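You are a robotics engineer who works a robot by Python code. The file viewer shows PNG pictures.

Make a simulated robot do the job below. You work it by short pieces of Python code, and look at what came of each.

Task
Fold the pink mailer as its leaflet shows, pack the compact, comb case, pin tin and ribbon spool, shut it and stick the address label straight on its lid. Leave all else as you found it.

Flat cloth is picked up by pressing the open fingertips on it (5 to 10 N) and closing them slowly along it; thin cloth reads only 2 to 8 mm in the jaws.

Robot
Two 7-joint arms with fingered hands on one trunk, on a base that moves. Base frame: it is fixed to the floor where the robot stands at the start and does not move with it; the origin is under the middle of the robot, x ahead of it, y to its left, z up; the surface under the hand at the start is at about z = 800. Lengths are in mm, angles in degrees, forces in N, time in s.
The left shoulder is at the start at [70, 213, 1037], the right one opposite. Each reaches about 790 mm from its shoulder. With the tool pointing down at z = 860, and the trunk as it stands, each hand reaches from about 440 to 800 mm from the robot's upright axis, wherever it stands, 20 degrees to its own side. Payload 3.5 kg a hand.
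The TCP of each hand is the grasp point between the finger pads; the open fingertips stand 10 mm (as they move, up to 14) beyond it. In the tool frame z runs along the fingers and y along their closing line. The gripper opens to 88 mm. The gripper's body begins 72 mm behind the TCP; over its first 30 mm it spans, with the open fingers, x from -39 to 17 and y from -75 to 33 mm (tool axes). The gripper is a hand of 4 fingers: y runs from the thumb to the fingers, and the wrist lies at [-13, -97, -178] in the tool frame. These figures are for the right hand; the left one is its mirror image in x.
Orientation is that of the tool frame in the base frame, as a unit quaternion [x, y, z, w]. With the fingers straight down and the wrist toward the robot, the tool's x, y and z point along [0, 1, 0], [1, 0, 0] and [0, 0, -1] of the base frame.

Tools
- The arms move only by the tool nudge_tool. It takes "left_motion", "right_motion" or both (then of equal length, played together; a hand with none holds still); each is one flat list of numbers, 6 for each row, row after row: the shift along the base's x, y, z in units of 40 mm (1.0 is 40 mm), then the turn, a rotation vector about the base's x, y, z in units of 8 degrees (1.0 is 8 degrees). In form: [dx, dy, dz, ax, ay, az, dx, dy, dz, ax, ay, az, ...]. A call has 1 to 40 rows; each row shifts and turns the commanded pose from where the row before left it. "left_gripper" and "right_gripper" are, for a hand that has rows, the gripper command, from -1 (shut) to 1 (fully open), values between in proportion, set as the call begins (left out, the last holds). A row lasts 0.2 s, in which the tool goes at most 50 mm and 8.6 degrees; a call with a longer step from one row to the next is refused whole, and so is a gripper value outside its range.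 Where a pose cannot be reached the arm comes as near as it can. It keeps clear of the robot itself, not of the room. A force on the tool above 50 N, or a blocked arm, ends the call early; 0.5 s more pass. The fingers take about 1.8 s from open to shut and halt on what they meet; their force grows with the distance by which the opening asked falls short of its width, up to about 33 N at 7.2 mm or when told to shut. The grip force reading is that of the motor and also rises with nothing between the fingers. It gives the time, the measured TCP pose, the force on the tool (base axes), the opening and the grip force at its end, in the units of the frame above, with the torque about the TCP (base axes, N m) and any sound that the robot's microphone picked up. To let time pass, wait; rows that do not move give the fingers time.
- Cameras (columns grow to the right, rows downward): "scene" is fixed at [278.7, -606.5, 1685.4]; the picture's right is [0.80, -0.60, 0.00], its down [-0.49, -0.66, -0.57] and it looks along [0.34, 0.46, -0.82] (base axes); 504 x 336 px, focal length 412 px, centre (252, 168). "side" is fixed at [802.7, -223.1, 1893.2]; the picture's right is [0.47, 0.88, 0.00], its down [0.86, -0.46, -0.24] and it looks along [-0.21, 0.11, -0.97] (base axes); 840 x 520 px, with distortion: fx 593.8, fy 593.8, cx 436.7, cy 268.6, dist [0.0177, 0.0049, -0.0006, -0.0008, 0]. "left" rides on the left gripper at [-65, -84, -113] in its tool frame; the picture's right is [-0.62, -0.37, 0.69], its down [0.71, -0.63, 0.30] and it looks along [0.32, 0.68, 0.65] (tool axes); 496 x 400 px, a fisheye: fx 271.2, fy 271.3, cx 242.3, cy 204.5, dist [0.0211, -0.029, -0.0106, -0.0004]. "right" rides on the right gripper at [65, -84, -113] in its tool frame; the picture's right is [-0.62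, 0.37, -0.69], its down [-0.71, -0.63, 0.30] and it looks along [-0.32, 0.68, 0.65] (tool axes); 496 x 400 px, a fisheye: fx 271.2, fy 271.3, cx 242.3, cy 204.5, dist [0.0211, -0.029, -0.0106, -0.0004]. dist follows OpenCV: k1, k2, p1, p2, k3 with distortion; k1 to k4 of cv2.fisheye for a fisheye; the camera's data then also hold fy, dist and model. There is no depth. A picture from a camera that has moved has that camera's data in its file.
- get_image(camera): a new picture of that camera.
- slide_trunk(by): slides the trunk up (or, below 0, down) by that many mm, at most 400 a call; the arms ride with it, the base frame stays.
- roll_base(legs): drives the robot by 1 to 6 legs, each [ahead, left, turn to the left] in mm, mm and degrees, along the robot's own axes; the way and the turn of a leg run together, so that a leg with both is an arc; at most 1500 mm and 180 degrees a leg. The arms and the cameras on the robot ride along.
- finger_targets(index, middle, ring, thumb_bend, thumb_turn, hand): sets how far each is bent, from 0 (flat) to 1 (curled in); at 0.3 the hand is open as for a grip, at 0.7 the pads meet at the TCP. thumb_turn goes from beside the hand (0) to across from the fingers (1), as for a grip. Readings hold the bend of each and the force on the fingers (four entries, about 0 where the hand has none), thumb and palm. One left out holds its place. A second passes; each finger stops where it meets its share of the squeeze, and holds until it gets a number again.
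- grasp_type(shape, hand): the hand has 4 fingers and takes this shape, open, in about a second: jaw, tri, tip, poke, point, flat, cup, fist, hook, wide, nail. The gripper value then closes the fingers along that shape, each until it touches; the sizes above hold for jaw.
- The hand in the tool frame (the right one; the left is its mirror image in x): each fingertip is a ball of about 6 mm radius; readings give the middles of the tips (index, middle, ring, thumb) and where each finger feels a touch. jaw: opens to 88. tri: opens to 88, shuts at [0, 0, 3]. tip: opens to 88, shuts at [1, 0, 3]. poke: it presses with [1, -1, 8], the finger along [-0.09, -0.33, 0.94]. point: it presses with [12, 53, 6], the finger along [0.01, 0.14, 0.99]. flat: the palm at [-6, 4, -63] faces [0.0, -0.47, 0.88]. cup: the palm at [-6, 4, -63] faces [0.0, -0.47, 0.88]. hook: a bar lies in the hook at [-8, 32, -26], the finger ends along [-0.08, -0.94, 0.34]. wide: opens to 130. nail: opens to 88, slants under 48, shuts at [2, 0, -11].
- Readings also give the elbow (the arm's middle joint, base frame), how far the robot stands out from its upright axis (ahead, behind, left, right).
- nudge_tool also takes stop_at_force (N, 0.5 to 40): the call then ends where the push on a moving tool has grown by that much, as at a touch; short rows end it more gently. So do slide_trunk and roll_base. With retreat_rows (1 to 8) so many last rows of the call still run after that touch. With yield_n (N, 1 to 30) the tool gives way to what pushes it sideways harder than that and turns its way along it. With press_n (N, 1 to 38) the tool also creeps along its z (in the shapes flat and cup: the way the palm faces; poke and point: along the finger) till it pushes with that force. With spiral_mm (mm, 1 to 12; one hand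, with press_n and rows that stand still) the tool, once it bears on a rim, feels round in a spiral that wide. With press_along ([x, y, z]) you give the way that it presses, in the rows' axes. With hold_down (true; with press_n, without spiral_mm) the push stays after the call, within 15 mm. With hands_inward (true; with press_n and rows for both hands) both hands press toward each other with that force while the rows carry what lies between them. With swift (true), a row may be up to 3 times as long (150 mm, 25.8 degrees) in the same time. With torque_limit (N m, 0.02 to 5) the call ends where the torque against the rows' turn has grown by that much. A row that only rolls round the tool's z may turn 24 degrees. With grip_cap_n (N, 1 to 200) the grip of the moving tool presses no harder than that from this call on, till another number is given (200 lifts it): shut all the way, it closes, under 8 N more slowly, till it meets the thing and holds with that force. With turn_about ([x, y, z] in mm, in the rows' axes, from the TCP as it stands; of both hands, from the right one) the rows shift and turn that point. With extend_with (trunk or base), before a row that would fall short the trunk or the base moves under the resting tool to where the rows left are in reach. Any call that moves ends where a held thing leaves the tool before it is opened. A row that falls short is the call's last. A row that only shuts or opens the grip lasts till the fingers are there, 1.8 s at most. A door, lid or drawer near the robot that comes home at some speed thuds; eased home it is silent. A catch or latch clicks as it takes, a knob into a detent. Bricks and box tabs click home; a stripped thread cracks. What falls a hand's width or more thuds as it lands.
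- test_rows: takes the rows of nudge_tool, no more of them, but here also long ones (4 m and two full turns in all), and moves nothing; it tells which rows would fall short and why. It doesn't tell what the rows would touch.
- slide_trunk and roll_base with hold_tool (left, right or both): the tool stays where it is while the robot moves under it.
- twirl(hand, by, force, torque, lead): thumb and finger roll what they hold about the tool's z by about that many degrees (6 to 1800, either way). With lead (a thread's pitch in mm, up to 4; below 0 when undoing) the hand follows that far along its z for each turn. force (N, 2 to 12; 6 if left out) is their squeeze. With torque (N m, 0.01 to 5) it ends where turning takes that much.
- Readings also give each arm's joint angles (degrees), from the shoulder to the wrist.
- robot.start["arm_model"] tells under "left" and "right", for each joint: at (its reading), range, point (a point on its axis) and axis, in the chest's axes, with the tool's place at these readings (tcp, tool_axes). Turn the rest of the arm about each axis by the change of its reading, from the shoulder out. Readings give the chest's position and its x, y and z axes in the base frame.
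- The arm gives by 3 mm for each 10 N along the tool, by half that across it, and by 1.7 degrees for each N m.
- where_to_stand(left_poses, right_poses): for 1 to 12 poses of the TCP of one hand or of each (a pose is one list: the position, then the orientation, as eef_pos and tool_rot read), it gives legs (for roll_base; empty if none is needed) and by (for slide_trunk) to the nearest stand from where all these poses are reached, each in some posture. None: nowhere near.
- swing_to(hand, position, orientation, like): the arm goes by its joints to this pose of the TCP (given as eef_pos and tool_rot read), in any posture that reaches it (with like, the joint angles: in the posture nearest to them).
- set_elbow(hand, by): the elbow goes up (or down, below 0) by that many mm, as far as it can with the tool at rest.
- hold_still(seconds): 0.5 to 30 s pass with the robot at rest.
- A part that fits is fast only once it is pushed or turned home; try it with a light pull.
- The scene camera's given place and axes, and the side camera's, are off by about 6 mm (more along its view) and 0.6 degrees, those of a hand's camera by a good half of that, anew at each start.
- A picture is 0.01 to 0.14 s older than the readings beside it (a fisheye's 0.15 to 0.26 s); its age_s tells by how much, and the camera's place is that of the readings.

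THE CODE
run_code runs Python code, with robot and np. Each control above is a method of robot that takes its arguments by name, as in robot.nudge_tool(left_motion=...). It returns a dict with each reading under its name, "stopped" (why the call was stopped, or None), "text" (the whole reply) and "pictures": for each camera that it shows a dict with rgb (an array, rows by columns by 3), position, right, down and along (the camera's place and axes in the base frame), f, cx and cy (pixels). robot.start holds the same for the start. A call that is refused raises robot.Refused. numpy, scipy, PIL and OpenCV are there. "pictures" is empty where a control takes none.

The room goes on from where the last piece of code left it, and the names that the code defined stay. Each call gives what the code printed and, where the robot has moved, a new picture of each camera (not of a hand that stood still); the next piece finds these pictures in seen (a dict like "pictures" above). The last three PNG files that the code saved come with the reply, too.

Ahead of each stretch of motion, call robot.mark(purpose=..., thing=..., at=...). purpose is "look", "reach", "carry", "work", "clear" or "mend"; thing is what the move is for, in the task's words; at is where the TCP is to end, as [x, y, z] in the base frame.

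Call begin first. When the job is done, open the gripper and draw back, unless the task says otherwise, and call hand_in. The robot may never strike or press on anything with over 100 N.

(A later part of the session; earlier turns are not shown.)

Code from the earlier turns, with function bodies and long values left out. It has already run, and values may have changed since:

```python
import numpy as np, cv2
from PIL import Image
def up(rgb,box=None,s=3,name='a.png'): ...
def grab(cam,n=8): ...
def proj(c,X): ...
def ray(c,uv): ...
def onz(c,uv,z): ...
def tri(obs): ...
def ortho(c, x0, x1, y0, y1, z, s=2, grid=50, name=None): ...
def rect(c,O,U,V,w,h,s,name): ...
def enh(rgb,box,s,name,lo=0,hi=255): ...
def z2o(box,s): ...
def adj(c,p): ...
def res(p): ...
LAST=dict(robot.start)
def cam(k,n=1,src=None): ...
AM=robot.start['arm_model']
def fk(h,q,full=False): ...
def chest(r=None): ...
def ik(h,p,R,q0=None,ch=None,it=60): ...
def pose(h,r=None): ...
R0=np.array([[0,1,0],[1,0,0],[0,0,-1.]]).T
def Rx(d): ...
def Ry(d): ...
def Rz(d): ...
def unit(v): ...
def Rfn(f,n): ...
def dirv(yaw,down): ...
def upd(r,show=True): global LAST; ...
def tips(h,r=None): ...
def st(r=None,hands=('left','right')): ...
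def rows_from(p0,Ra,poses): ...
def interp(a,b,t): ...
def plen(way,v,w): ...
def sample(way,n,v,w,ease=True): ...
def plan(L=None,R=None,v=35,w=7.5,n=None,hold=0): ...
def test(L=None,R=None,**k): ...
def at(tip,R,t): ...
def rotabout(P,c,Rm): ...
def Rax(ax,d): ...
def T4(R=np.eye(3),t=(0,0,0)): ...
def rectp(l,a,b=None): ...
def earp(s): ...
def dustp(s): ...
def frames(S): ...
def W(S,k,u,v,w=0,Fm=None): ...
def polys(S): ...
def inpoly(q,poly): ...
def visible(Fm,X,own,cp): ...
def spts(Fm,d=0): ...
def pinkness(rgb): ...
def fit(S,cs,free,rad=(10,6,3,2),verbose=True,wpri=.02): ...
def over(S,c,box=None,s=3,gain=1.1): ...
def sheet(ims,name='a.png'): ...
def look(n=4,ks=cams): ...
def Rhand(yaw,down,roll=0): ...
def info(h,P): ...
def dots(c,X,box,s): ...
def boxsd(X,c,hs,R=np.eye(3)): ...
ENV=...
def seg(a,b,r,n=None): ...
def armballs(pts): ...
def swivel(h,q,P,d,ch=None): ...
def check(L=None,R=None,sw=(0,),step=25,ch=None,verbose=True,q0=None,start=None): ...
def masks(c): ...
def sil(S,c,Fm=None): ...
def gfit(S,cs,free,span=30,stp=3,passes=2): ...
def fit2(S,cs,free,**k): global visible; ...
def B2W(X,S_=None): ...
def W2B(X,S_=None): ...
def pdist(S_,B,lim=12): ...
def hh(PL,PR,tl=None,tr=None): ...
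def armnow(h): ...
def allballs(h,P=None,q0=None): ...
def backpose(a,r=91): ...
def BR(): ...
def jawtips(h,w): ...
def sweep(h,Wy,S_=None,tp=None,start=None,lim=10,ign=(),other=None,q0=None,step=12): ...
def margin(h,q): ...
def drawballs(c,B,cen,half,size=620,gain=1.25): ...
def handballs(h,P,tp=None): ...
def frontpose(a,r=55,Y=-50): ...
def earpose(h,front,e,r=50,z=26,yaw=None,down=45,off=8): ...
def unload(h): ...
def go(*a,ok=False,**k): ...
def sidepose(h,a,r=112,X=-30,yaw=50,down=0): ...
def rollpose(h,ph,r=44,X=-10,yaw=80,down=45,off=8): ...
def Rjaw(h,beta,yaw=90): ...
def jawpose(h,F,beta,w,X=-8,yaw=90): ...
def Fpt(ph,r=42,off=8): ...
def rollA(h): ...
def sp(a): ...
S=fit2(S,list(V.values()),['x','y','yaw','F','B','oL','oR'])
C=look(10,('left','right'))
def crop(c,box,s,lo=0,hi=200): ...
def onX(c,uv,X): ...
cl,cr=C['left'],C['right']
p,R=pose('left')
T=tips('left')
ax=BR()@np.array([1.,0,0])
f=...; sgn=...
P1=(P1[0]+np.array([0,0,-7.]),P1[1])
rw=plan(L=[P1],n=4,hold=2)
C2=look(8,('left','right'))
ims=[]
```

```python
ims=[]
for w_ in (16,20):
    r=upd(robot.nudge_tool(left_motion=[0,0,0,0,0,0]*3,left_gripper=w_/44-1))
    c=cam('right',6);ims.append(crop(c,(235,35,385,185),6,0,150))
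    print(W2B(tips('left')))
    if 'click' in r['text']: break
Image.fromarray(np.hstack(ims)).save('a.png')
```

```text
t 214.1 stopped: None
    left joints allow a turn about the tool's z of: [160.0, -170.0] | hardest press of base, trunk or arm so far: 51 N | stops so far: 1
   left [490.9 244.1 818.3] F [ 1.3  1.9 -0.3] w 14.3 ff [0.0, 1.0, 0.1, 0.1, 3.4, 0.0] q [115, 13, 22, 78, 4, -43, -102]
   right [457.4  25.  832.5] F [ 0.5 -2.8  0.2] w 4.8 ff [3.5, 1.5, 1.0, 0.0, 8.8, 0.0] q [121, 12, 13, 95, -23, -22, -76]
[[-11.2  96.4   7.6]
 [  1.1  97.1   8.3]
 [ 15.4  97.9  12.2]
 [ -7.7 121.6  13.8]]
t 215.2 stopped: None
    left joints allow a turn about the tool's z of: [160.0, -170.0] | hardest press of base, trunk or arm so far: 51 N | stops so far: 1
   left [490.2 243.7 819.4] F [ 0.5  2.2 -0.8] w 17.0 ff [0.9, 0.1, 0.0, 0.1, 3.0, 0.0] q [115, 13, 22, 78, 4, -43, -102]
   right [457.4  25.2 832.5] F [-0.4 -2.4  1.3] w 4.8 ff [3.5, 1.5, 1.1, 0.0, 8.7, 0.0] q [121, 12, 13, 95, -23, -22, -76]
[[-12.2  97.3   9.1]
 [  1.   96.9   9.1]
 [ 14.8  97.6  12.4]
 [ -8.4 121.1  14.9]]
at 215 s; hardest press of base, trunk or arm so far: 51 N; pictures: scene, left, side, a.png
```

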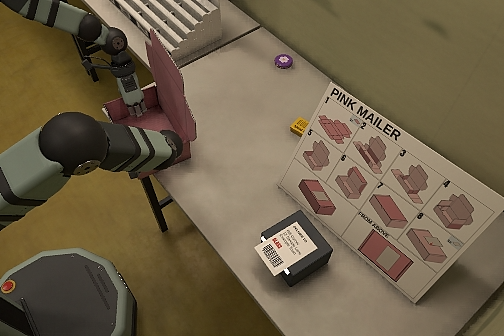

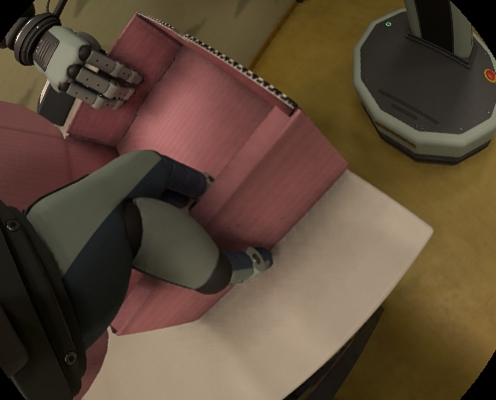

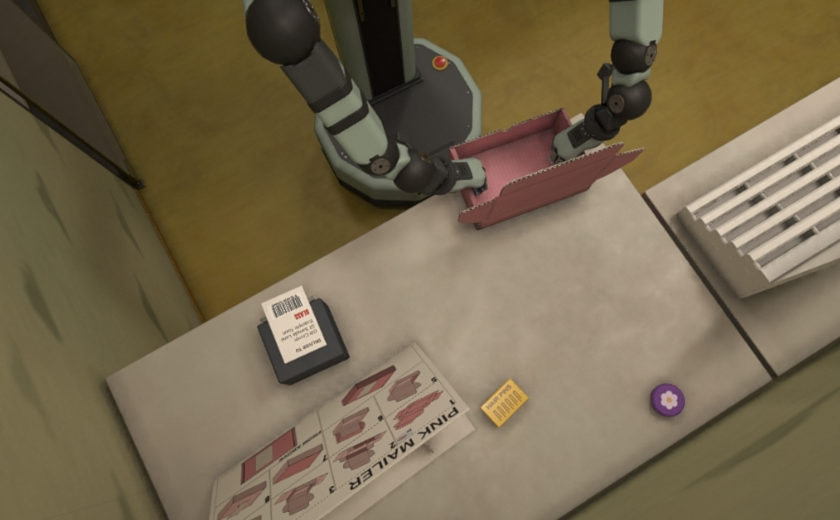

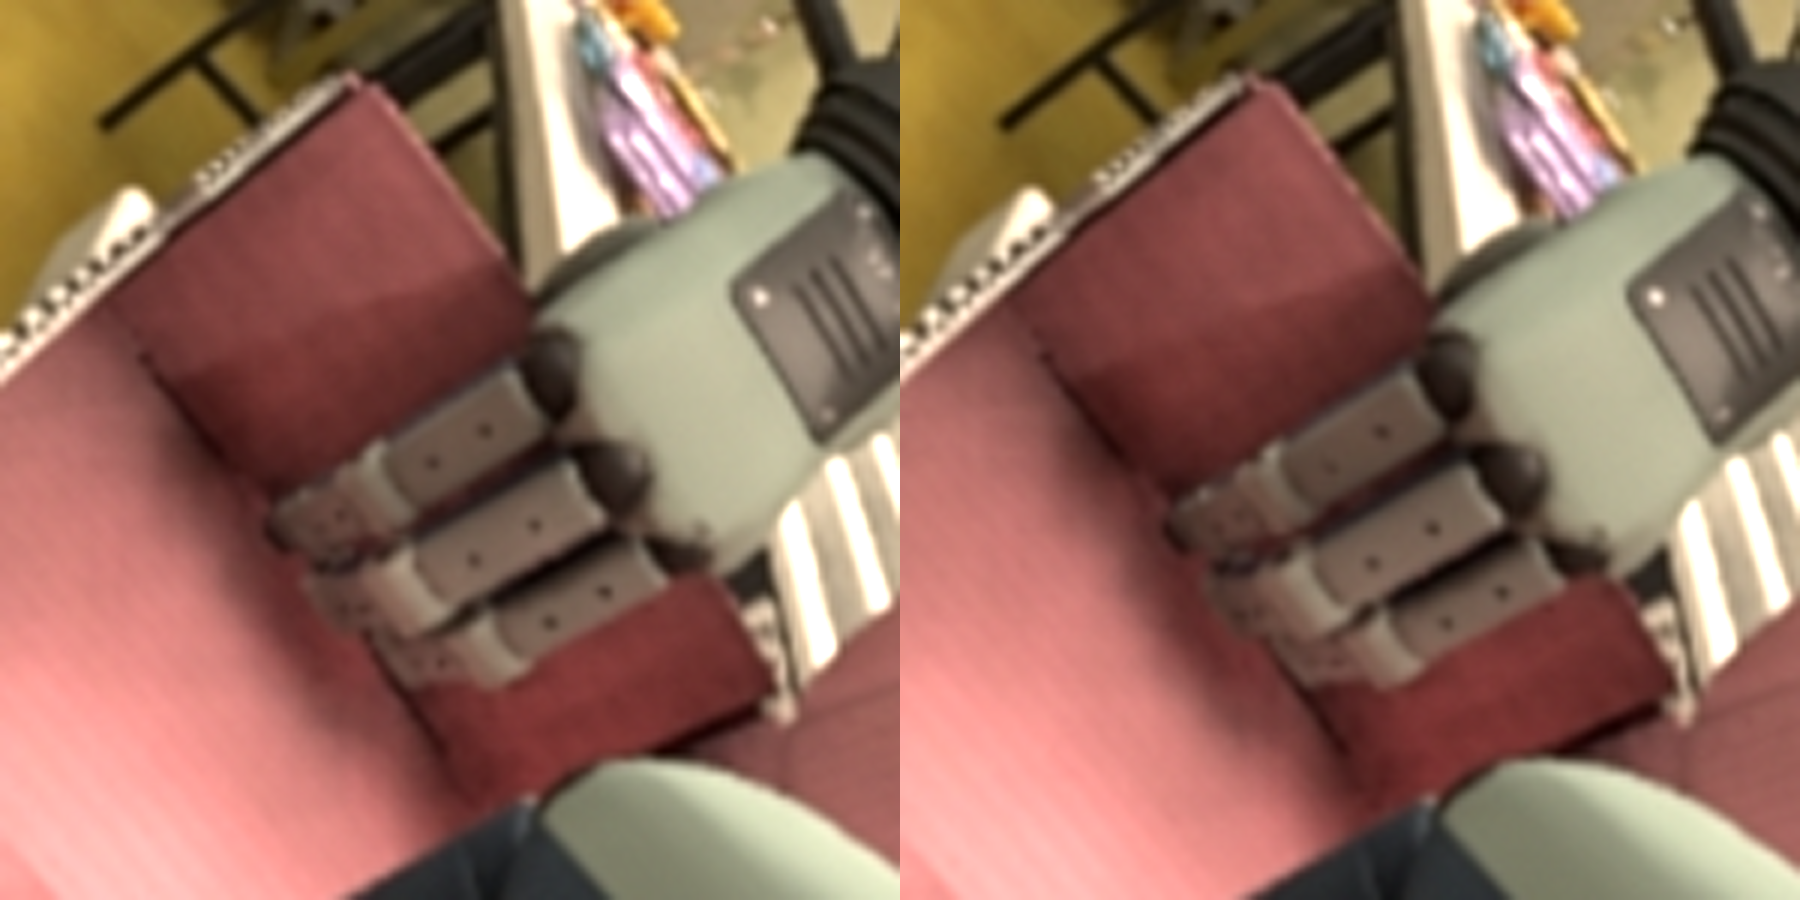

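```python
C3=look(16,('left','right'))
Image.fromarray(np.hstack([crop(C3['right'],(245,75,305,135),15,0,130),crop(C3['left'],(135,35,195,95),15,0,130)])).save('a.png')
Image.fromarray(np.hstack([crop(C3['right'],(270,30,330,90),15,0,170),crop(C3['left'],(250,85,310,145),15,0,170)])).save('b.png')
print(LAST['left_touch'],LAST['left_fingertips'],LAST['left_moment'])
print(LAST['text'])
```

```text
[[-4.1, 9.4, 4.7], None, None, [-0.1, -4.9, 1.6]] [[-3.9, 14.5, 2.9], [9.3, 14.9, 2.7], [23.1, 13.5, -0.4], [0.0, -10.0, 3.0]] [0.01, 0.0, -0.02]
clock: 215.2
left_eef_pos: [490.2, 243.7, 819.4]
left_tool_rot: [0.99, -0.074, 0.007, -0.122]
left_ft_force: [0.5, 2.2, -0.8]
left_mean force: [0.38, 2.13, -0.27]
left_moment: [0.01, 0.0, -0.02]
left_gripper_width: 17.0
left_grip_force: 0.1
left_shape: jaw
left_bend: [0.62, 0.62, 0.63, 0.65, 1.0]
left_finger forces: [0.9, 0.1, 0.0, 0.1, 3.0, 0.0]
left_fingertips: [[-3.9, 14.5, 2.9], [9.3, 14.9, 2.7], [23.1, 13.5, -0.4], [0.0, -10.0, 3.0]]
left_touch: [[-4.1, 9.4, 4.7], -, -, [-0.1, -4.9, 1.6]]
left_joint angles: [115.3, 13.3, 22.2, 78.3, 4.2, -43.3, -102.3]
left_elbow: [298.2, 369.5, 1205.6]
right_eef_pos: [457.4, 25.2, 832.5]
right_tool_rot: [0.078, 0.997, 0.016, -0.001]
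right_ft_force: [-0.4, -2.4, 1.3]
right_mean force: [-0.47, -2.4, 0.8]
right_moment: [-0.01, 0.04, 0.04]
right_gripper_width: 4.8
right_grip_force: 8.6
right_shape: jaw
right_bend: [0.7, 0.7, 0.7, 0.65, 1.0]
right_finger forces: [3.5, 1.5, 1.1, 0.0, 8.7, 0.0]
right_fingertips: [[4.7, 4.9, 2.9], [-9.2, 6.3, 2.6], [-23.4, 6.8, -0.5], [-0.7, -12.0, 2.2]]
right_touch: [[5.3, 1.1, 2.5], [-9.0, 2.5, 3.0], [-23.3, 1.5, -1.4], [-0.4, -7.9, 2.8]]
right_joint angles: [120.9, 12.1, 13.1, 94.7, -22.9, -21.8, -75.6]
right_elbow: [284.9, -168.6, 1233.3]
left joints allow a turn about the tool's z of: [160.0, -170.0]
trunk travel left (down, up): [-671.0, 169.0]
robot x, y, heading: [-46.6, 97.4, -0.0]
stands out: [601.0, 265.0, 337.0, 330.0]
chest position: [-42.6, 100.2, 1109.4]
chest axes: [[1.0, -0.0007, -0.004], [0.0007, 1.0, 0.0], [0.004, 0.0, 1.0]]
hardest press of base, trunk or arm so far: 51 N
stops so far: 1
at 215 s; hardest press of base, trunk or arm so far: 51 N; pictures: a.png, b.png
```

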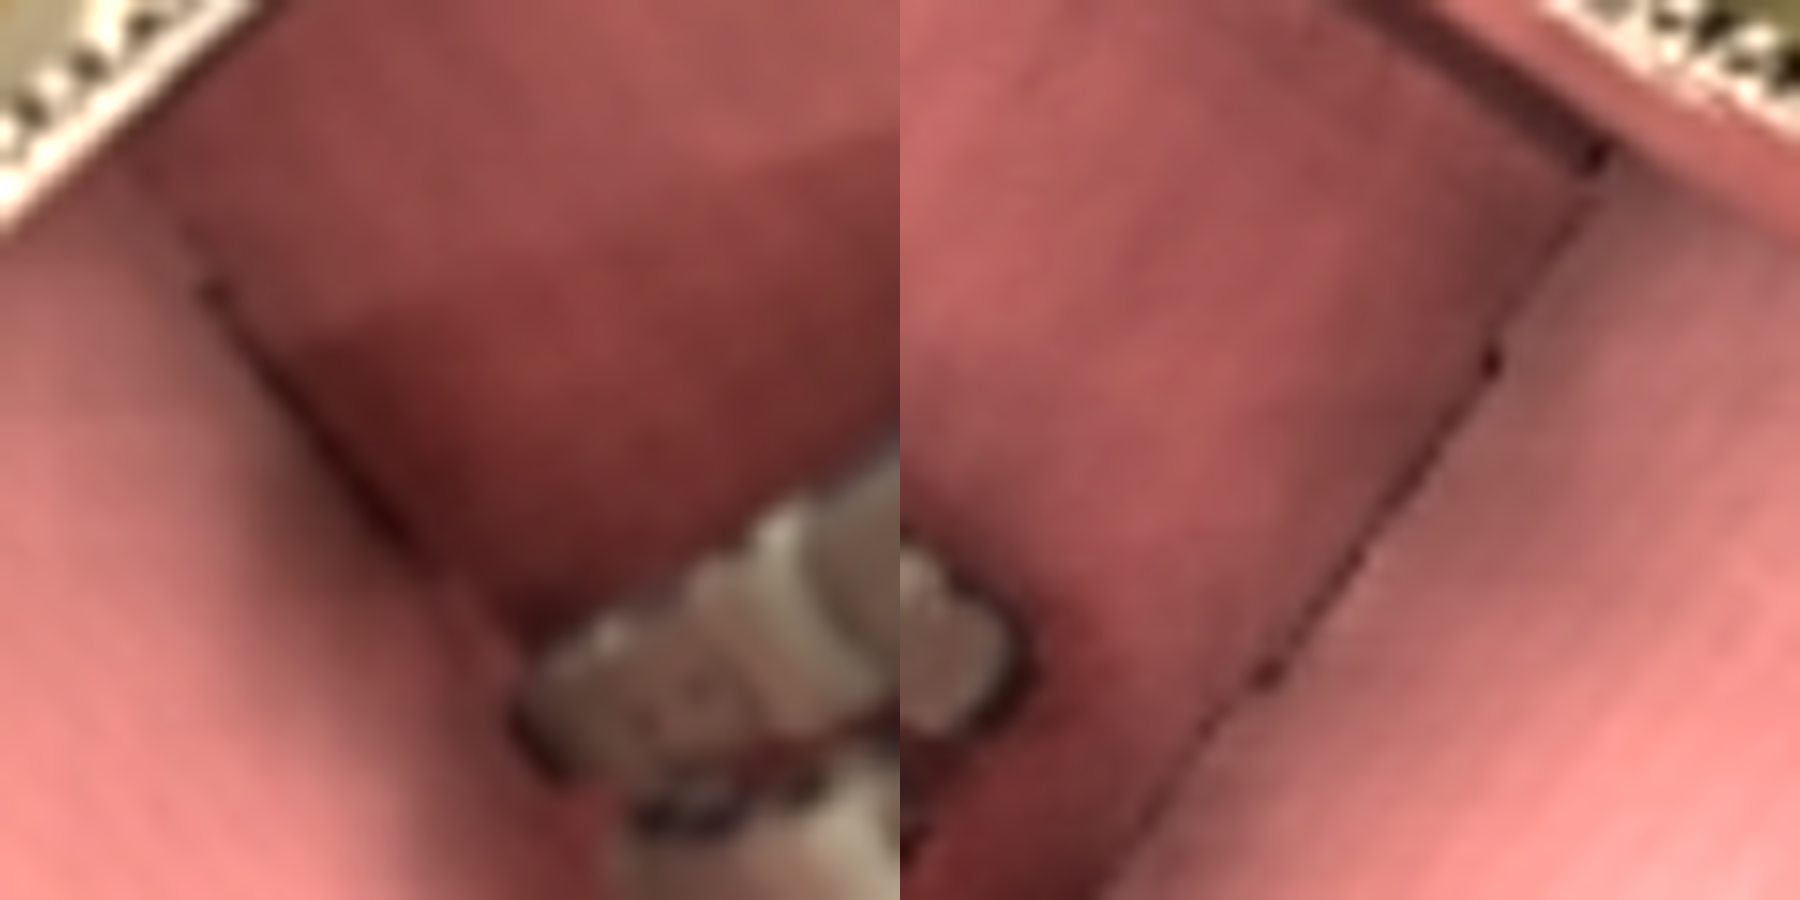

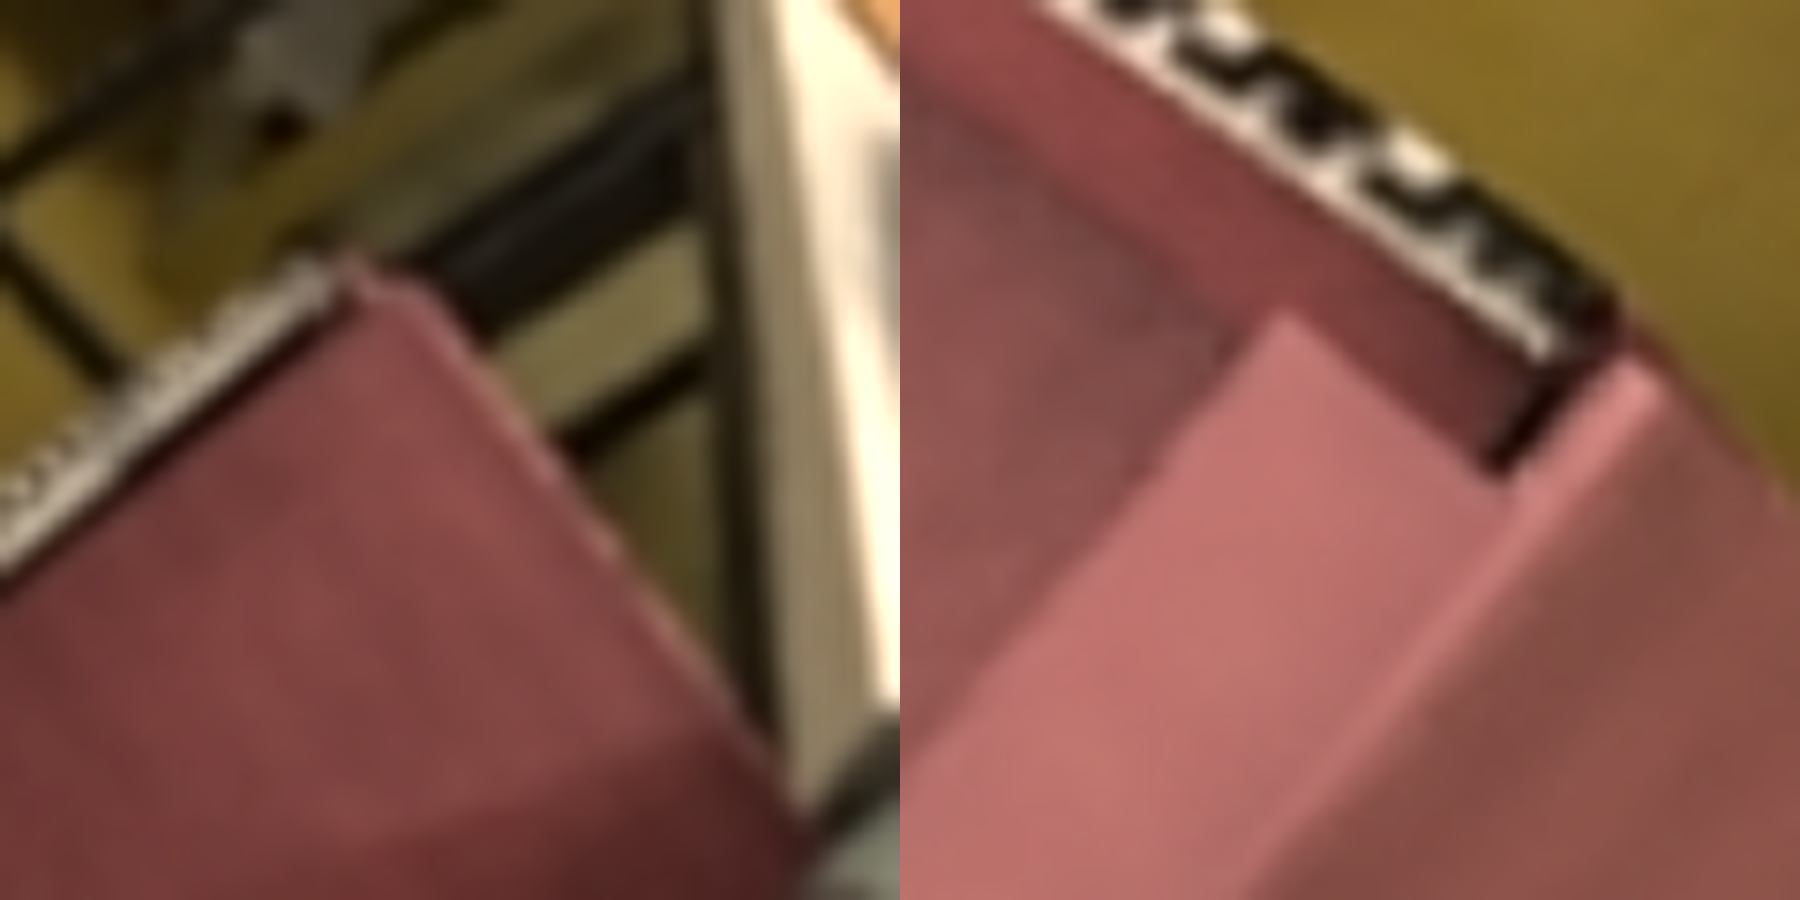

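```python
print(ENV)
print(W2B(tips('right')))
```

```text
{'table': <function <lambda> at 0x7f8b6abfbe20>, 'disp': <function <lambda> at 0x7f8b6abfbd80>, 'label': <function <lambda> at 0x7f8b6abfbb00>, 'leaflet': <function <lambda> at 0x7f8b6abfbba0>, 'display': <function <lambda> at 0x7f8b6abfbc40>, 'table2': <function <lambda> at 0x7f8b6abfba60>}
[[ -12.4 -105.2   25.8]
 [   1.5 -103.9   26.1]
 [  15.7 -103.6   29.1]
 [  -7.1 -122.2   25.9]]
at 215 s; hardest press of base, trunk or arm so far: 51 N; pictures: none, as the robot has not moved
```

```python
S['x'],S['y']=B2W([0,-0.7,0])[:2]
SHUT=np.array([[5,6,3],[-9,6,3],[-23,6,0],[0,-7,3.]])
OL=allballs('left')
res=[]
for yaw in (45,60,75,90,105):
  for lean in (0,10,20,30):
    for beta in (-30,-15,0,10):
      for X in (-62,-54,-46):
        R=BR()@Ry(-lean)@Rz(yaw)@Ry(-beta)@R0
        tw=(SHUT@R.T); low=tw[:,2].argmin()
        p=B2W([X,109.5,76])-tw[0]
        q,e,ea,pts=ik('right',p,R)
        B=np.r_[handballs('right',(p,R),SHUT),armballs(pts)]
        dd=(np.linalg.norm(B[:,None,:3]-OL[None,:,:3],axis=-1)-B[:,None,3]-OL[None,:,3]).min()
        pd=pdist(S,B,15);pd={k:v[0] for k,v in pd.items() if k not in('sL','oL','iL','eFL','eBL')}
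        res.append((round(dd),yaw,lean,beta,X,round(e+3*ea),int(low),W2B(p+tw).round().tolist(),pd,q.round().tolist()))
res=[r_ for r_ in res if r_[5]<2]
res.sort(key=lambda r_:-r_[0])
for r_ in res:
    if r_[0]>=8 and r_[2]<=20 and r_[6]==0: print(r_)
```

```text
(8, 105, 20, 0, -62, 0, 0, [[-62.0, 110.0, 76.0], [-49.0, 113.0, 81.0], [-38.0, 117.0, 88.0], [-54.0, 98.0, 79.0]], {'F': 7}, [129.0, -19.0, 30.0, 87.0, -10.0, -11.0, -68.0])
(8, 105, 20, 10, -62, 0, 0, [[-62.0, 110.0, 76.0], [-49.0, 113.0, 81.0], [-37.0, 116.0, 88.0], [-54.0, 98.0, 77.0]], {'F': 7}, [124.0, -12.0, 29.0, 89.0, -18.0, -8.0, -75.0])
at 215 s; hardest press of base, trunk or arm so far: 51 N; pictures: none, as the robot has not moved
```

```python
for r_ in res[:40]: print(r_)
print(W2B(OL[:57,:3]).round()[[0,1,2,4,7,8,10,13,14,18,19,21,24,29,48,51,52,56]],OL[[0,1,2,4,7,8,10,13,14,18,19,21,24,29,48,51,52,56],3])
```

```text
(16, 45, 30, 0, -62, 0, 3, [[-62.0, 110.0, 76.0], [-53.0, 100.0, 81.0], [-46.0, 90.0, 88.0], [-67.0, 97.0, 73.0]], {'F': 1}, [116.0, -21.0, 58.0, 99.0, 57.0, 42.0, -11.0])
(16, 45, 30, 10, -62, 0, 3, [[-62.0, 110.0, 76.0], [-53.0, 100.0, 81.0], [-47.0, 89.0, 88.0], [-66.0, 97.0, 71.0]], {'F': 1}, [108.0, -16.0, 59.0, 103.0, 57.0, 61.0, -16.0])
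(14, 45, 20, 10, -62, 0, 3, [[-62.0, 110.0, 76.0], [-53.0, 100.0, 79.0], [-45.0, 89.0, 85.0], [-66.0, 97.0, 72.0]], {'F': 1}, [122.0, -20.0, 50.0, 104.0, 41.0, 44.0, -9.0])
(13, 60, 30, 10, -62, 0, 3, [[-62.0, 110.0, 76.0], [-51.0, 103.0, 82.0], [-43.0, 95.0, 91.0], [-63.0, 96.0, 73.0]], {'F': 5}, [121.0, -16.0, 45.0, 108.0, 23.0, 50.0, -38.0])
(12, 60, 30, 0, -62, 0, 3, [[-62.0, 110.0, 76.0], [-51.0, 103.0, 82.0], [-42.0, 95.0, 91.0], [-64.0, 96.0, 75.0]], {'F': 5}, [126.0, -21.0, 48.0, 103.0, 33.0, 35.0, -27.0])
(11, 45, 20, 0, -62, 0, 3, [[-62.0, 110.0, 76.0], [-53.0, 100.0, 79.0], [-44.0, 90.0, 86.0], [-67.0, 97.0, 74.0]], {'F': 1}, [125.0, -21.0, 52.0, 99.0, 42.0, 28.0, -10.0])
(11, 75, 30, 0, -62, 0, 0, [[-62.0, 110.0, 76.0], [-50.0, 106.0, 83.0], [-40.0, 102.0, 92.0], [-61.0, 96.0, 77.0]], {'F': 7}, [131.0, -21.0, 41.0, 102.0, 15.0, 25.0, -44.0])
(11, 75, 30, 10, -62, 0, 3, [[-62.0, 110.0, 76.0], [-50.0, 106.0, 83.0], [-40.0, 102.0, 92.0], [-60.0, 96.0, 75.0]], {'F': 7}, [126.0, -15.0, 37.0, 106.0, 1.0, 37.0, -57.0])
(11, 90, 30, 0, -62, 0, 0, [[-62.0, 110.0, 76.0], [-50.0, 110.0, 83.0], [-39.0, 110.0, 93.0], [-58.0, 96.0, 78.0]], {'F': 7}, [133.0, -21.0, 35.0, 99.0, 3.0, 14.0, -59.0])
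(11, 90, 30, 10, -62, 0, 0, [[-62.0, 110.0, 76.0], [-50.0, 109.0, 83.0], [-39.0, 109.0, 93.0], [-57.0, 97.0, 77.0]], {'F': 7}, [128.0, -14.0, 32.0, 102.0, -10.0, 21.0, -71.0])
(10, 45, 30, -15, -62, 0, 0, [[-62.0, 110.0, 76.0], [-53.0, 100.0, 81.0], [-46.0, 90.0, 89.0], [-68.0, 97.0, 76.0]], {'F': 3}, [114.0, -21.0, 65.0, 88.0, 63.0, 24.0, -20.0])
(10, 60, 20, 10, -62, 0, 3, [[-62.0, 110.0, 76.0], [-51.0, 102.0, 80.0], [-40.0, 95.0, 87.0], [-63.0, 96.0, 73.0]], {'F': 4}, [126.0, -16.0, 42.0, 106.0, 14.0, 38.0, -33.0])
(10, 105, 30, 0, -62, 0, 0, [[-62.0, 110.0, 76.0], [-50.0, 113.0, 83.0], [-40.0, 117.0, 92.0], [-55.0, 98.0, 80.0]], {'F': 7}, [132.0, -21.0, 33.0, 93.0, -4.0, 1.0, -72.0])
(10, 105, 30, 10, -62, 0, 0, [[-62.0, 110.0, 76.0], [-50.0, 113.0, 83.0], [-40.0, 116.0, 92.0], [-54.0, 98.0, 78.0]], {'F': 7}, [128.0, -15.0, 29.0, 95.0, -15.0, 4.0, -80.0])
(9, 60, 20, 0, -62, 0, 3, [[-62.0, 110.0, 76.0], [-51.0, 102.0, 80.0], [-40.0, 95.0, 87.0], [-64.0, 96.0, 75.0]], {'F': 5}, [131.0, -21.0, 42.0, 101.0, 20.0, 22.0, -25.0])
(9, 60, 30, -15, -62, 0, 0, [[-62.0, 110.0, 76.0], [-51.0, 103.0, 82.0], [-42.0, 96.0, 91.0], [-65.0, 96.0, 78.0]], {'F': 6}, [121.0, -21.0, 59.0, 90.0, 51.0, 16.0, -33.0])
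(9, 75, 20, 10, -62, 0, 3, [[-62.0, 110.0, 76.0], [-49.0, 106.0, 81.0], [-38.0, 102.0, 88.0], [-60.0, 96.0, 74.0]], {'F': 7}, [127.0, -13.0, 36.0, 103.0, -3.0, 25.0, -53.0])
(9, 75, 30, -15, -62, 0, 0, [[-62.0, 110.0, 76.0], [-50.0, 106.0, 83.0], [-40.0, 103.0, 92.0], [-62.0, 96.0, 80.0]], {'F': 7}, [124.0, -21.0, 54.0, 90.0, 41.0, 9.0, -48.0])
(8, 45, 10, 10, -62, 0, 3, [[-62.0, 110.0, 76.0], [-52.0, 100.0, 78.0], [-43.0, 89.0, 82.0], [-67.0, 97.0, 73.0]], {'F': 1}, [127.0, -19.0, 46.0, 103.0, 29.0, 31.0, -9.0])
(8, 45, 30, 0, -54, 0, 3, [[-54.0, 109.0, 76.0], [-45.0, 100.0, 81.0], [-38.0, 90.0, 88.0], [-59.0, 97.0, 73.0]], {'F': 7}, [117.0, -21.0, 56.0, 99.0, 54.0, 41.0, -12.0])
(8, 45, 30, 10, -54, 0, 3, [[-54.0, 109.0, 76.0], [-45.0, 100.0, 81.0], [-39.0, 89.0, 88.0], [-58.0, 97.0, 71.0]], {'F': 5}, [109.0, -15.0, 58.0, 103.0, 53.0, 60.0, -19.0])
(8, 90, 20, 10, -62, 0, 3, [[-62.0, 110.0, 76.0], [-49.0, 109.0, 81.0], [-37.0, 109.0, 88.0], [-57.0, 97.0, 76.0]], {'F': 7}, [126.0, -12.0, 32.0, 97.0, -12.0, 9.0, -67.0])
(8, 105, 20, 0, -62, 0, 0, [[-62.0, 110.0, 76.0], [-49.0, 113.0, 81.0], [-38.0, 117.0, 88.0], [-54.0, 98.0, 79.0]], {'F': 7}, [129.0, -19.0, 30.0, 87.0, -10.0, -11.0, -68.0])
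(8, 105, 20, 10, -62, 0, 0, [[-62.0, 110.0, 76.0], [-49.0, 113.0, 81.0], [-37.0, 116.0, 88.0], [-54.0, 98.0, 77.0]], {'F': 7}, [124.0, -12.0, 29.0, 89.0, -18.0, -8.0, -75.0])
(7, 75, 20, 0, -62, 0, 0, [[-62.0, 110.0, 76.0], [-49.0, 106.0, 81.0], [-38.0, 102.0, 88.0], [-61.0, 96.0, 77.0]], {'F': 7}, [132.0, -19.0, 37.0, 98.0, 6.0, 13.0, -42.0])
(7, 90, 20, 0, -62, 0, 0, [[-62.0, 110.0, 76.0], [-49.0, 110.0, 81.0], [-37.0, 109.0, 88.0], [-57.0, 96.0, 78.0]], {'F': 7}, [131.0, -19.0, 33.0, 94.0, -3.0, 2.0, -57.0])
(7, 105, 10, 10, -62, 0, 3, [[-62.0, 110.0, 76.0], [-49.0, 113.0, 78.0], [-36.0, 116.0, 84.0], [-54.0, 98.0, 75.0]], {'F': 7}, [119.0, -10.0, 30.0, 81.0, -20.0, -19.0, -71.0])
(6, 45, 20, 10, -54, 0, 3, [[-54.0, 109.0, 76.0], [-45.0, 100.0, 79.0], [-37.0, 89.0, 85.0], [-58.0, 97.0, 72.0]], {'F': 7}, [121.0, -19.0, 49.0, 103.0, 39.0, 44.0, -11.0])
(6, 60, 10, 10, -62, 0, 3, [[-62.0, 110.0, 76.0], [-50.0, 103.0, 78.0], [-39.0, 95.0, 83.0], [-64.0, 96.0, 73.0]], {'F': 4}, [127.0, -14.0, 40.0, 103.0, 8.0, 25.0, -32.0])
(5, 60, 30, 10, -54, 0, 3, [[-54.0, 109.0, 76.0], [-43.0, 102.0, 82.0], [-35.0, 95.0, 91.0], [-55.0, 96.0, 73.0]], {'F': 9}, [121.0, -16.0, 44.0, 106.0, 21.0, 49.0, -39.0])
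(4, 60, 30, 0, -54, 0, 3, [[-54.0, 109.0, 76.0], [-43.0, 102.0, 82.0], [-34.0, 95.0, 91.0], [-56.0, 96.0, 75.0]], {'F': 11}, [126.0, -21.0, 47.0, 102.0, 31.0, 34.0, -28.0])
(4, 75, 10, 10, -62, 0, 3, [[-62.0, 110.0, 76.0], [-49.0, 106.0, 78.0], [-36.0, 102.0, 84.0], [-60.0, 96.0, 74.0]], {'F': 7}, [125.0, -10.0, 35.0, 99.0, -6.0, 13.0, -50.0])
(4, 75, 20, -15, -62, 0, 0, [[-62.0, 110.0, 76.0], [-49.0, 106.0, 81.0], [-37.0, 103.0, 88.0], [-62.0, 96.0, 80.0]], {'F': 7}, [127.0, -21.0, 48.0, 86.0, 29.0, -5.0, -46.0])
(4, 90, 10, 0, -62, 0, 0, [[-62.0, 110.0, 76.0], [-48.0, 110.0, 78.0], [-35.0, 110.0, 84.0], [-57.0, 97.0, 77.0]], {'F': 7}, [127.0, -16.0, 32.0, 87.0, -7.0, -10.0, -55.0])
(4, 90, 10, 10, -62, 0, 3, [[-62.0, 110.0, 76.0], [-48.0, 110.0, 78.0], [-35.0, 109.0, 84.0], [-57.0, 97.0, 75.0]], {'F': 7}, [123.0, -9.0, 32.0, 91.0, -14.0, -2.0, -62.0])
(4, 90, 30, -15, -62, 0, 0, [[-62.0, 110.0, 76.0], [-50.0, 109.0, 83.0], [-39.0, 110.0, 93.0], [-59.0, 97.0, 81.0]], {'F': 7}, [125.0, -21.0, 52.0, 88.0, 35.0, 2.0, -63.0])
(4, 90, 30, 10, -54, 0, 0, [[-54.0, 109.0, 76.0], [-42.0, 109.0, 83.0], [-31.0, 109.0, 93.0], [-49.0, 97.0, 77.0]], {'F': 13}, [127.0, -14.0, 32.0, 100.0, -10.0, 20.0, -71.0])
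(4, 105, 10, 0, -62, 0, 0, [[-62.0, 110.0, 76.0], [-49.0, 113.0, 78.0], [-36.0, 117.0, 84.0], [-54.0, 98.0, 77.0]], {'F': 7}, [123.0, -16.0, 30.0, 79.0, -13.0, -23.0, -65.0])
(3, 45, 10, 0, -62, 0, 3, [[-62.0, 110.0, 76.0], [-52.0, 100.0, 78.0], [-43.0, 90.0, 82.0], [-68.0, 97.0, 75.0]], {'F': 2}, [130.0, -21.0, 46.0, 97.0, 28.0, 14.0, -9.0])
(3, 45, 20, -15, -62, 0, 0, [[-62.0, 110.0, 76.0], [-53.0, 100.0, 79.0], [-44.0, 90.0, 86.0], [-68.0, 97.0, 77.0]], {'F': 4}, [121.0, -21.0, 58.0, 86.0, 50.0, 7.0, -19.0])
[[  5. 141. 161.]
 [  5. 135. 146.]
 [ -7. 120. 125.]
 [ -8. 106. 106.]
 [-10.  85.  79.]
 [ 14. 120. 125.]
 [ 14. 106. 106.]
 [ 13.  85.  79.]
 [-28. 141. 152.]
 [-73. 165. 146.]
 [-73. 165. 146.]
 [-18.  77.  69.]
 [-15.  77.  35.]
 [-12.  98.   9.]
 [-11. 120. 103.]
 [-10. 121.  63.]
 [-10. 121.  55.]
 [ -8. 122.  15.]] [33.  33.  15.  15.  15.  15.  15.  15.   7.   7.  15.   7.5  7.5  6.  15.  11.   8.5  6. ]
at 215 s; hardest press of base, trunk or arm so far: 51 N; pictures: none, as the robot has not moved
```

```python
p,R=pose('left');T=tips('left');ax=BR()@np.array([1.,0,0])
PL=rotabout((p,R),T[0],Rax(ax,-11));PL=(PL[0]+np.array([0,0,5.]),PL[1])
Rp=BR()@Ry(-22)@Rz(90)@Ry(-3)@R0
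def presspose(X,Y,z): return (B2W([X,Y,z])-Rp@SHUT[0],Rp)
pr,Rr=pose('right')
up=(pr+np.array([0,0,62.]),Rr)
mid=(B2W([-40,0,105]),interp((pr,Rr),presspose(-60,109,90),.6)[1])
way=[mid,presspose(-60,95,96),presspose(-60,109,86)]
OL=allballs('left',PL)
print(W2B(PL[0]+np.array(LAST['left_fingertips'])@PL[1].T))
q=sweep('right',way+[presspose(-60,109,73)],tp=SHUT,start=up,other=OL)
print(np.array(AM['right']['range']))
robot.mark(purpose='mend',thing='left side wall of the pink mailer',at=way[-1][0].round().tolist())
rw=plan(L=[PL],R=[(pr+np.array([0,0,2.]),Rr),up],n=4)
rw['right_motion']=[0.]*6+rw['right_motion'];rw['left_motion']=rw['left_motion']+[0.]*6
r=upd(robot.nudge_tool(**rw,left_gripper=-1,right_gripper=20/44-1,grip_cap_n=8))
go(R=way,rg=0,grip_cap_n=200)
print(W2B(tips('left')));print(W2B(tips('right')))
C=look(6,('left','right'))
Image.fromarray(np.hstack([cv2.resize(C['left']['rgb'],None,fx=1.9,fy=1.9,interpolation=cv2.INTER_CUBIC),cv2.resize(C['right']['rgb'],None,fx=1.9,fy=1.9,interpolation=cv2.INTER_CUBIC)])).save('a.png')
```

```text
[[-12.2  98.   14.1]
 [  1.   97.7  14.2]
 [ 14.8  98.9  17.3]
 [ -8.4 122.5  15.3]]
right q [130, -18, 32, 96, -6, 7, -59] {'other': (5, 47, 6, '@0.95'), 'sL': (-2, 29, [6, 60, -6], '@1.00'), 'F': (7, 29, [73, -109, 12], '@1.00'), 'eFL': (2, 29, [12, 73, 3], '@1.00'), 'oL': (2, 29, [73, 60, 6], '@1.00'), 'iL': (0, 29, [-6, 60, 2], '@1.00')}
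[[ -66.  170.]
 [ -23.  147.]
 [-147.  147.]
 [   2.  144.]
 [ -84.   84.]
 [-115.  115.]
 [-172.  172.]]
t 217.3 stopped: None
    left joints allow a turn about the tool's z of: [150.0, -190.0] | right joints allow a turn about the tool's z of: [120.0, -160.0] | hardest press of base, trunk or arm so far: 51 N | stops so far: 1
   left [492.2 244.5 819.9] F [-0.6  0.  -1. ] w 12.1 ff [2.8, 0.9, 1.1, 0.0, 4.8, 0.0] q [112, 20, 25, 76, -2, -48, -104]
   right [456.   23.9 894.6] F [ 0.  -0.7  0.9] w 19.2 ff [0.1, 0.1, 0.0, 0.0, 0.0, 0.0] q [130, 13, 14, 98, -22, -27, -72]
t 220.1 stopped: None
    right joints allow a turn about the tool's z of: [40.0, -40.0] | hardest press of base, trunk or arm so far: 51 N | stops so far: 1
   left [490.9 245.6 820.1] F [ 0.2 -0.2 -1. ] w 11.7 ff [2.7, 1.5, 0.8, 0.0, 4.8, 0.0] q [112, 20, 25, 76, -2, -48, -104]
   right [441.4 243.3 894.6] F [ 1.6 -0.1  0.6] w 0.0 ff [0.0, 0.0, 0.0, 0.0, 0.0, 0.0] q [130, -13, 38, 97, 0, 6, -63]
[[-12.8 101.6  12.5]
 [  1.6 102.3  13.5]
 [ 15.9 104.   15.8]
 [ -8.5 120.9  14.8]]
[[-60.6 100.4  87.6]
 [-45.1 104.8  93.2]
 [-35.2 105.5  99.4]
 [-56.1 113.3  94.6]]
at 220 s; hardest press of base, trunk or arm so far: 51 N; pictures: scene, right, left, side, a.png
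```

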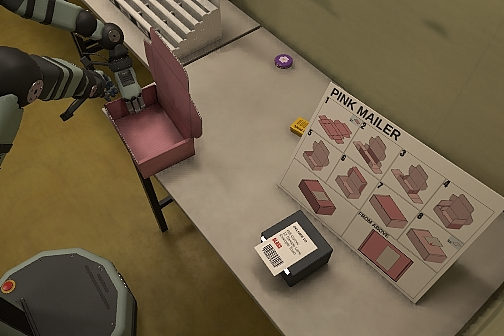

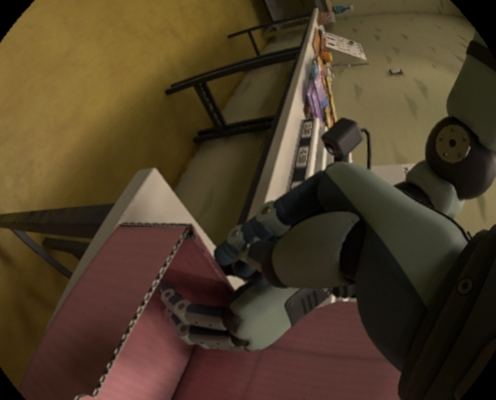

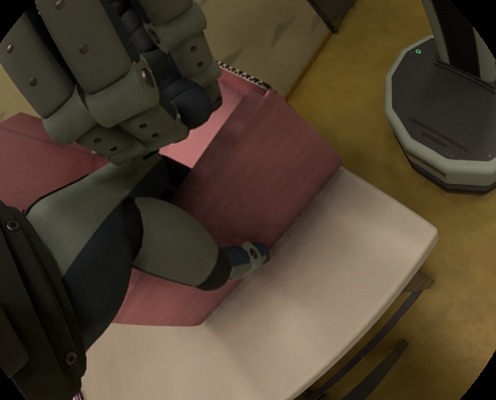

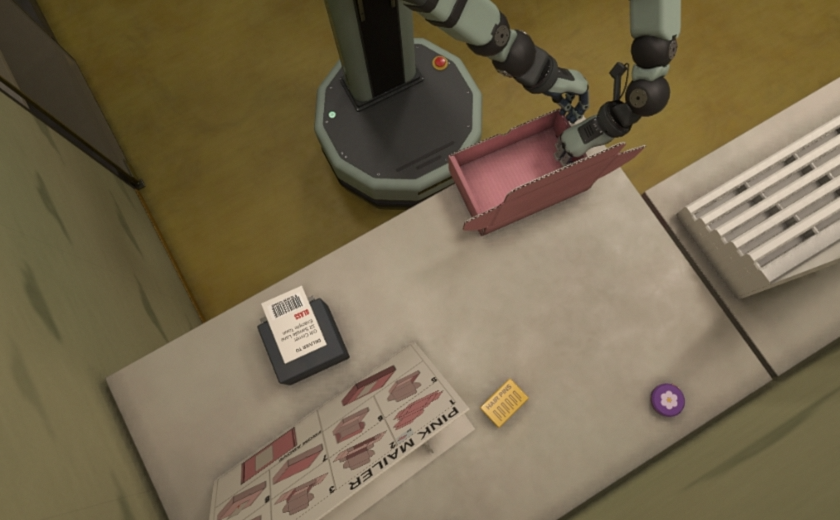

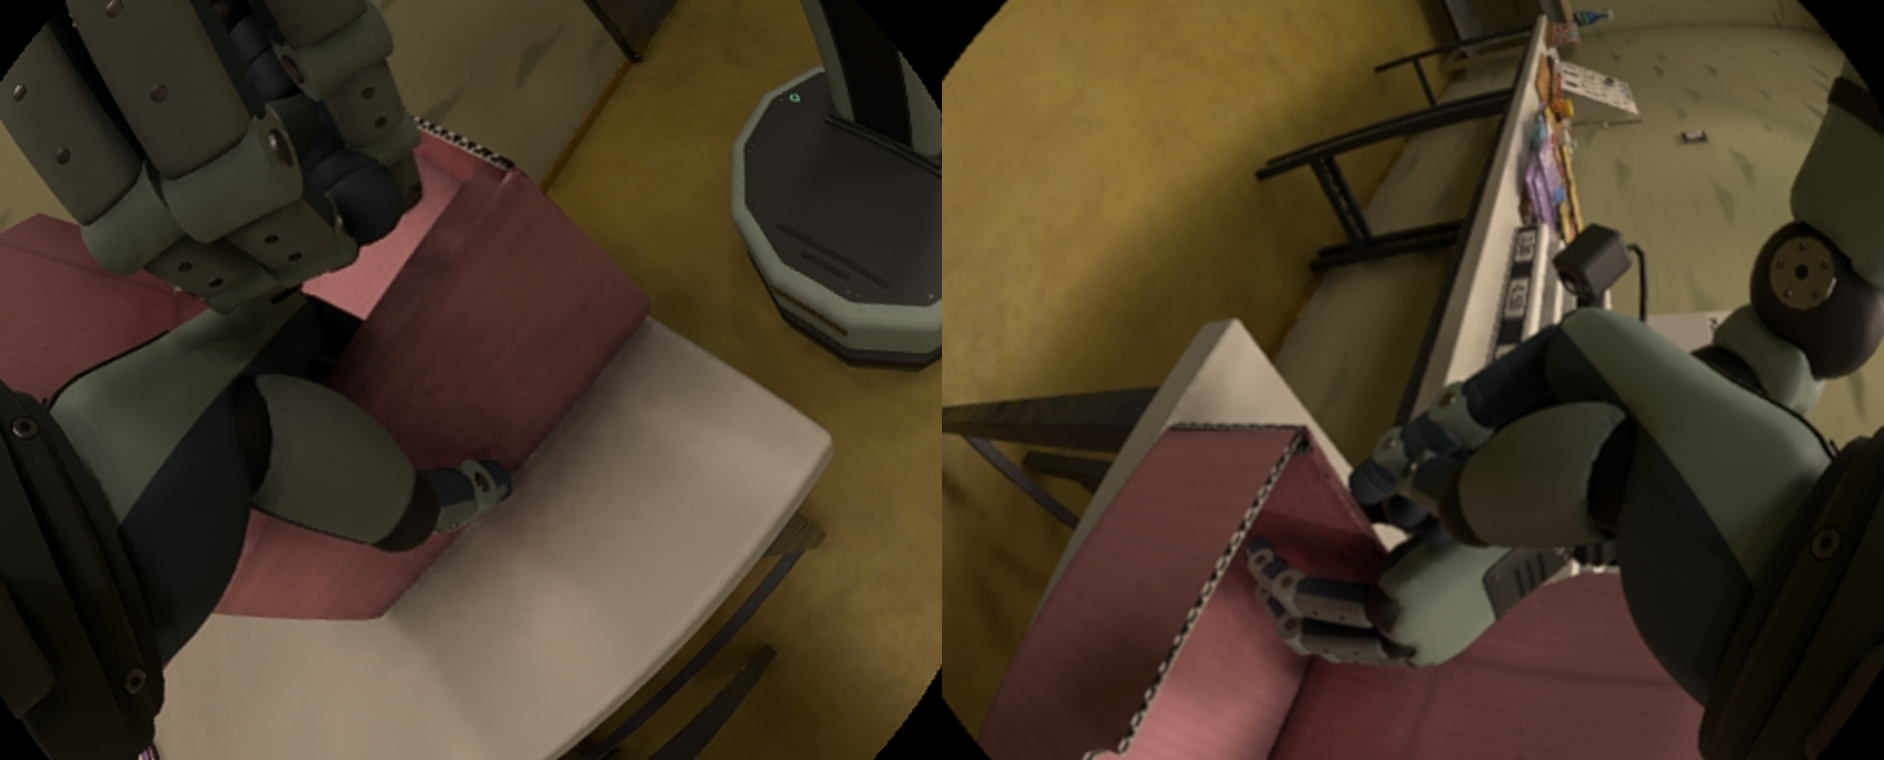

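```python
C=look(6)
S0=dict(S)
c0=B2W([-8,111,0]);dy=3.3
S1=dict(S);S1['yaw']+=dy;S1['x'],S1['y']=(c0+Rz(dy)@(B2W([0,0,0])-c0))[:2]
ims=[over(S1,C['left'],s=900),over(S1,C['right'],s=900)]
Image.fromarray(np.hstack(ims)).save('a.png')
Image.fromarray(over(S1,C['side'],s=900)).save('b.png')
Image.fromarray(over(S1,C['scene'],s=900)).save('c.png')
```

```text
at 220 s; hardest press of base, trunk or arm so far: 51 N; pictures: a.png, b.png, c.png
```

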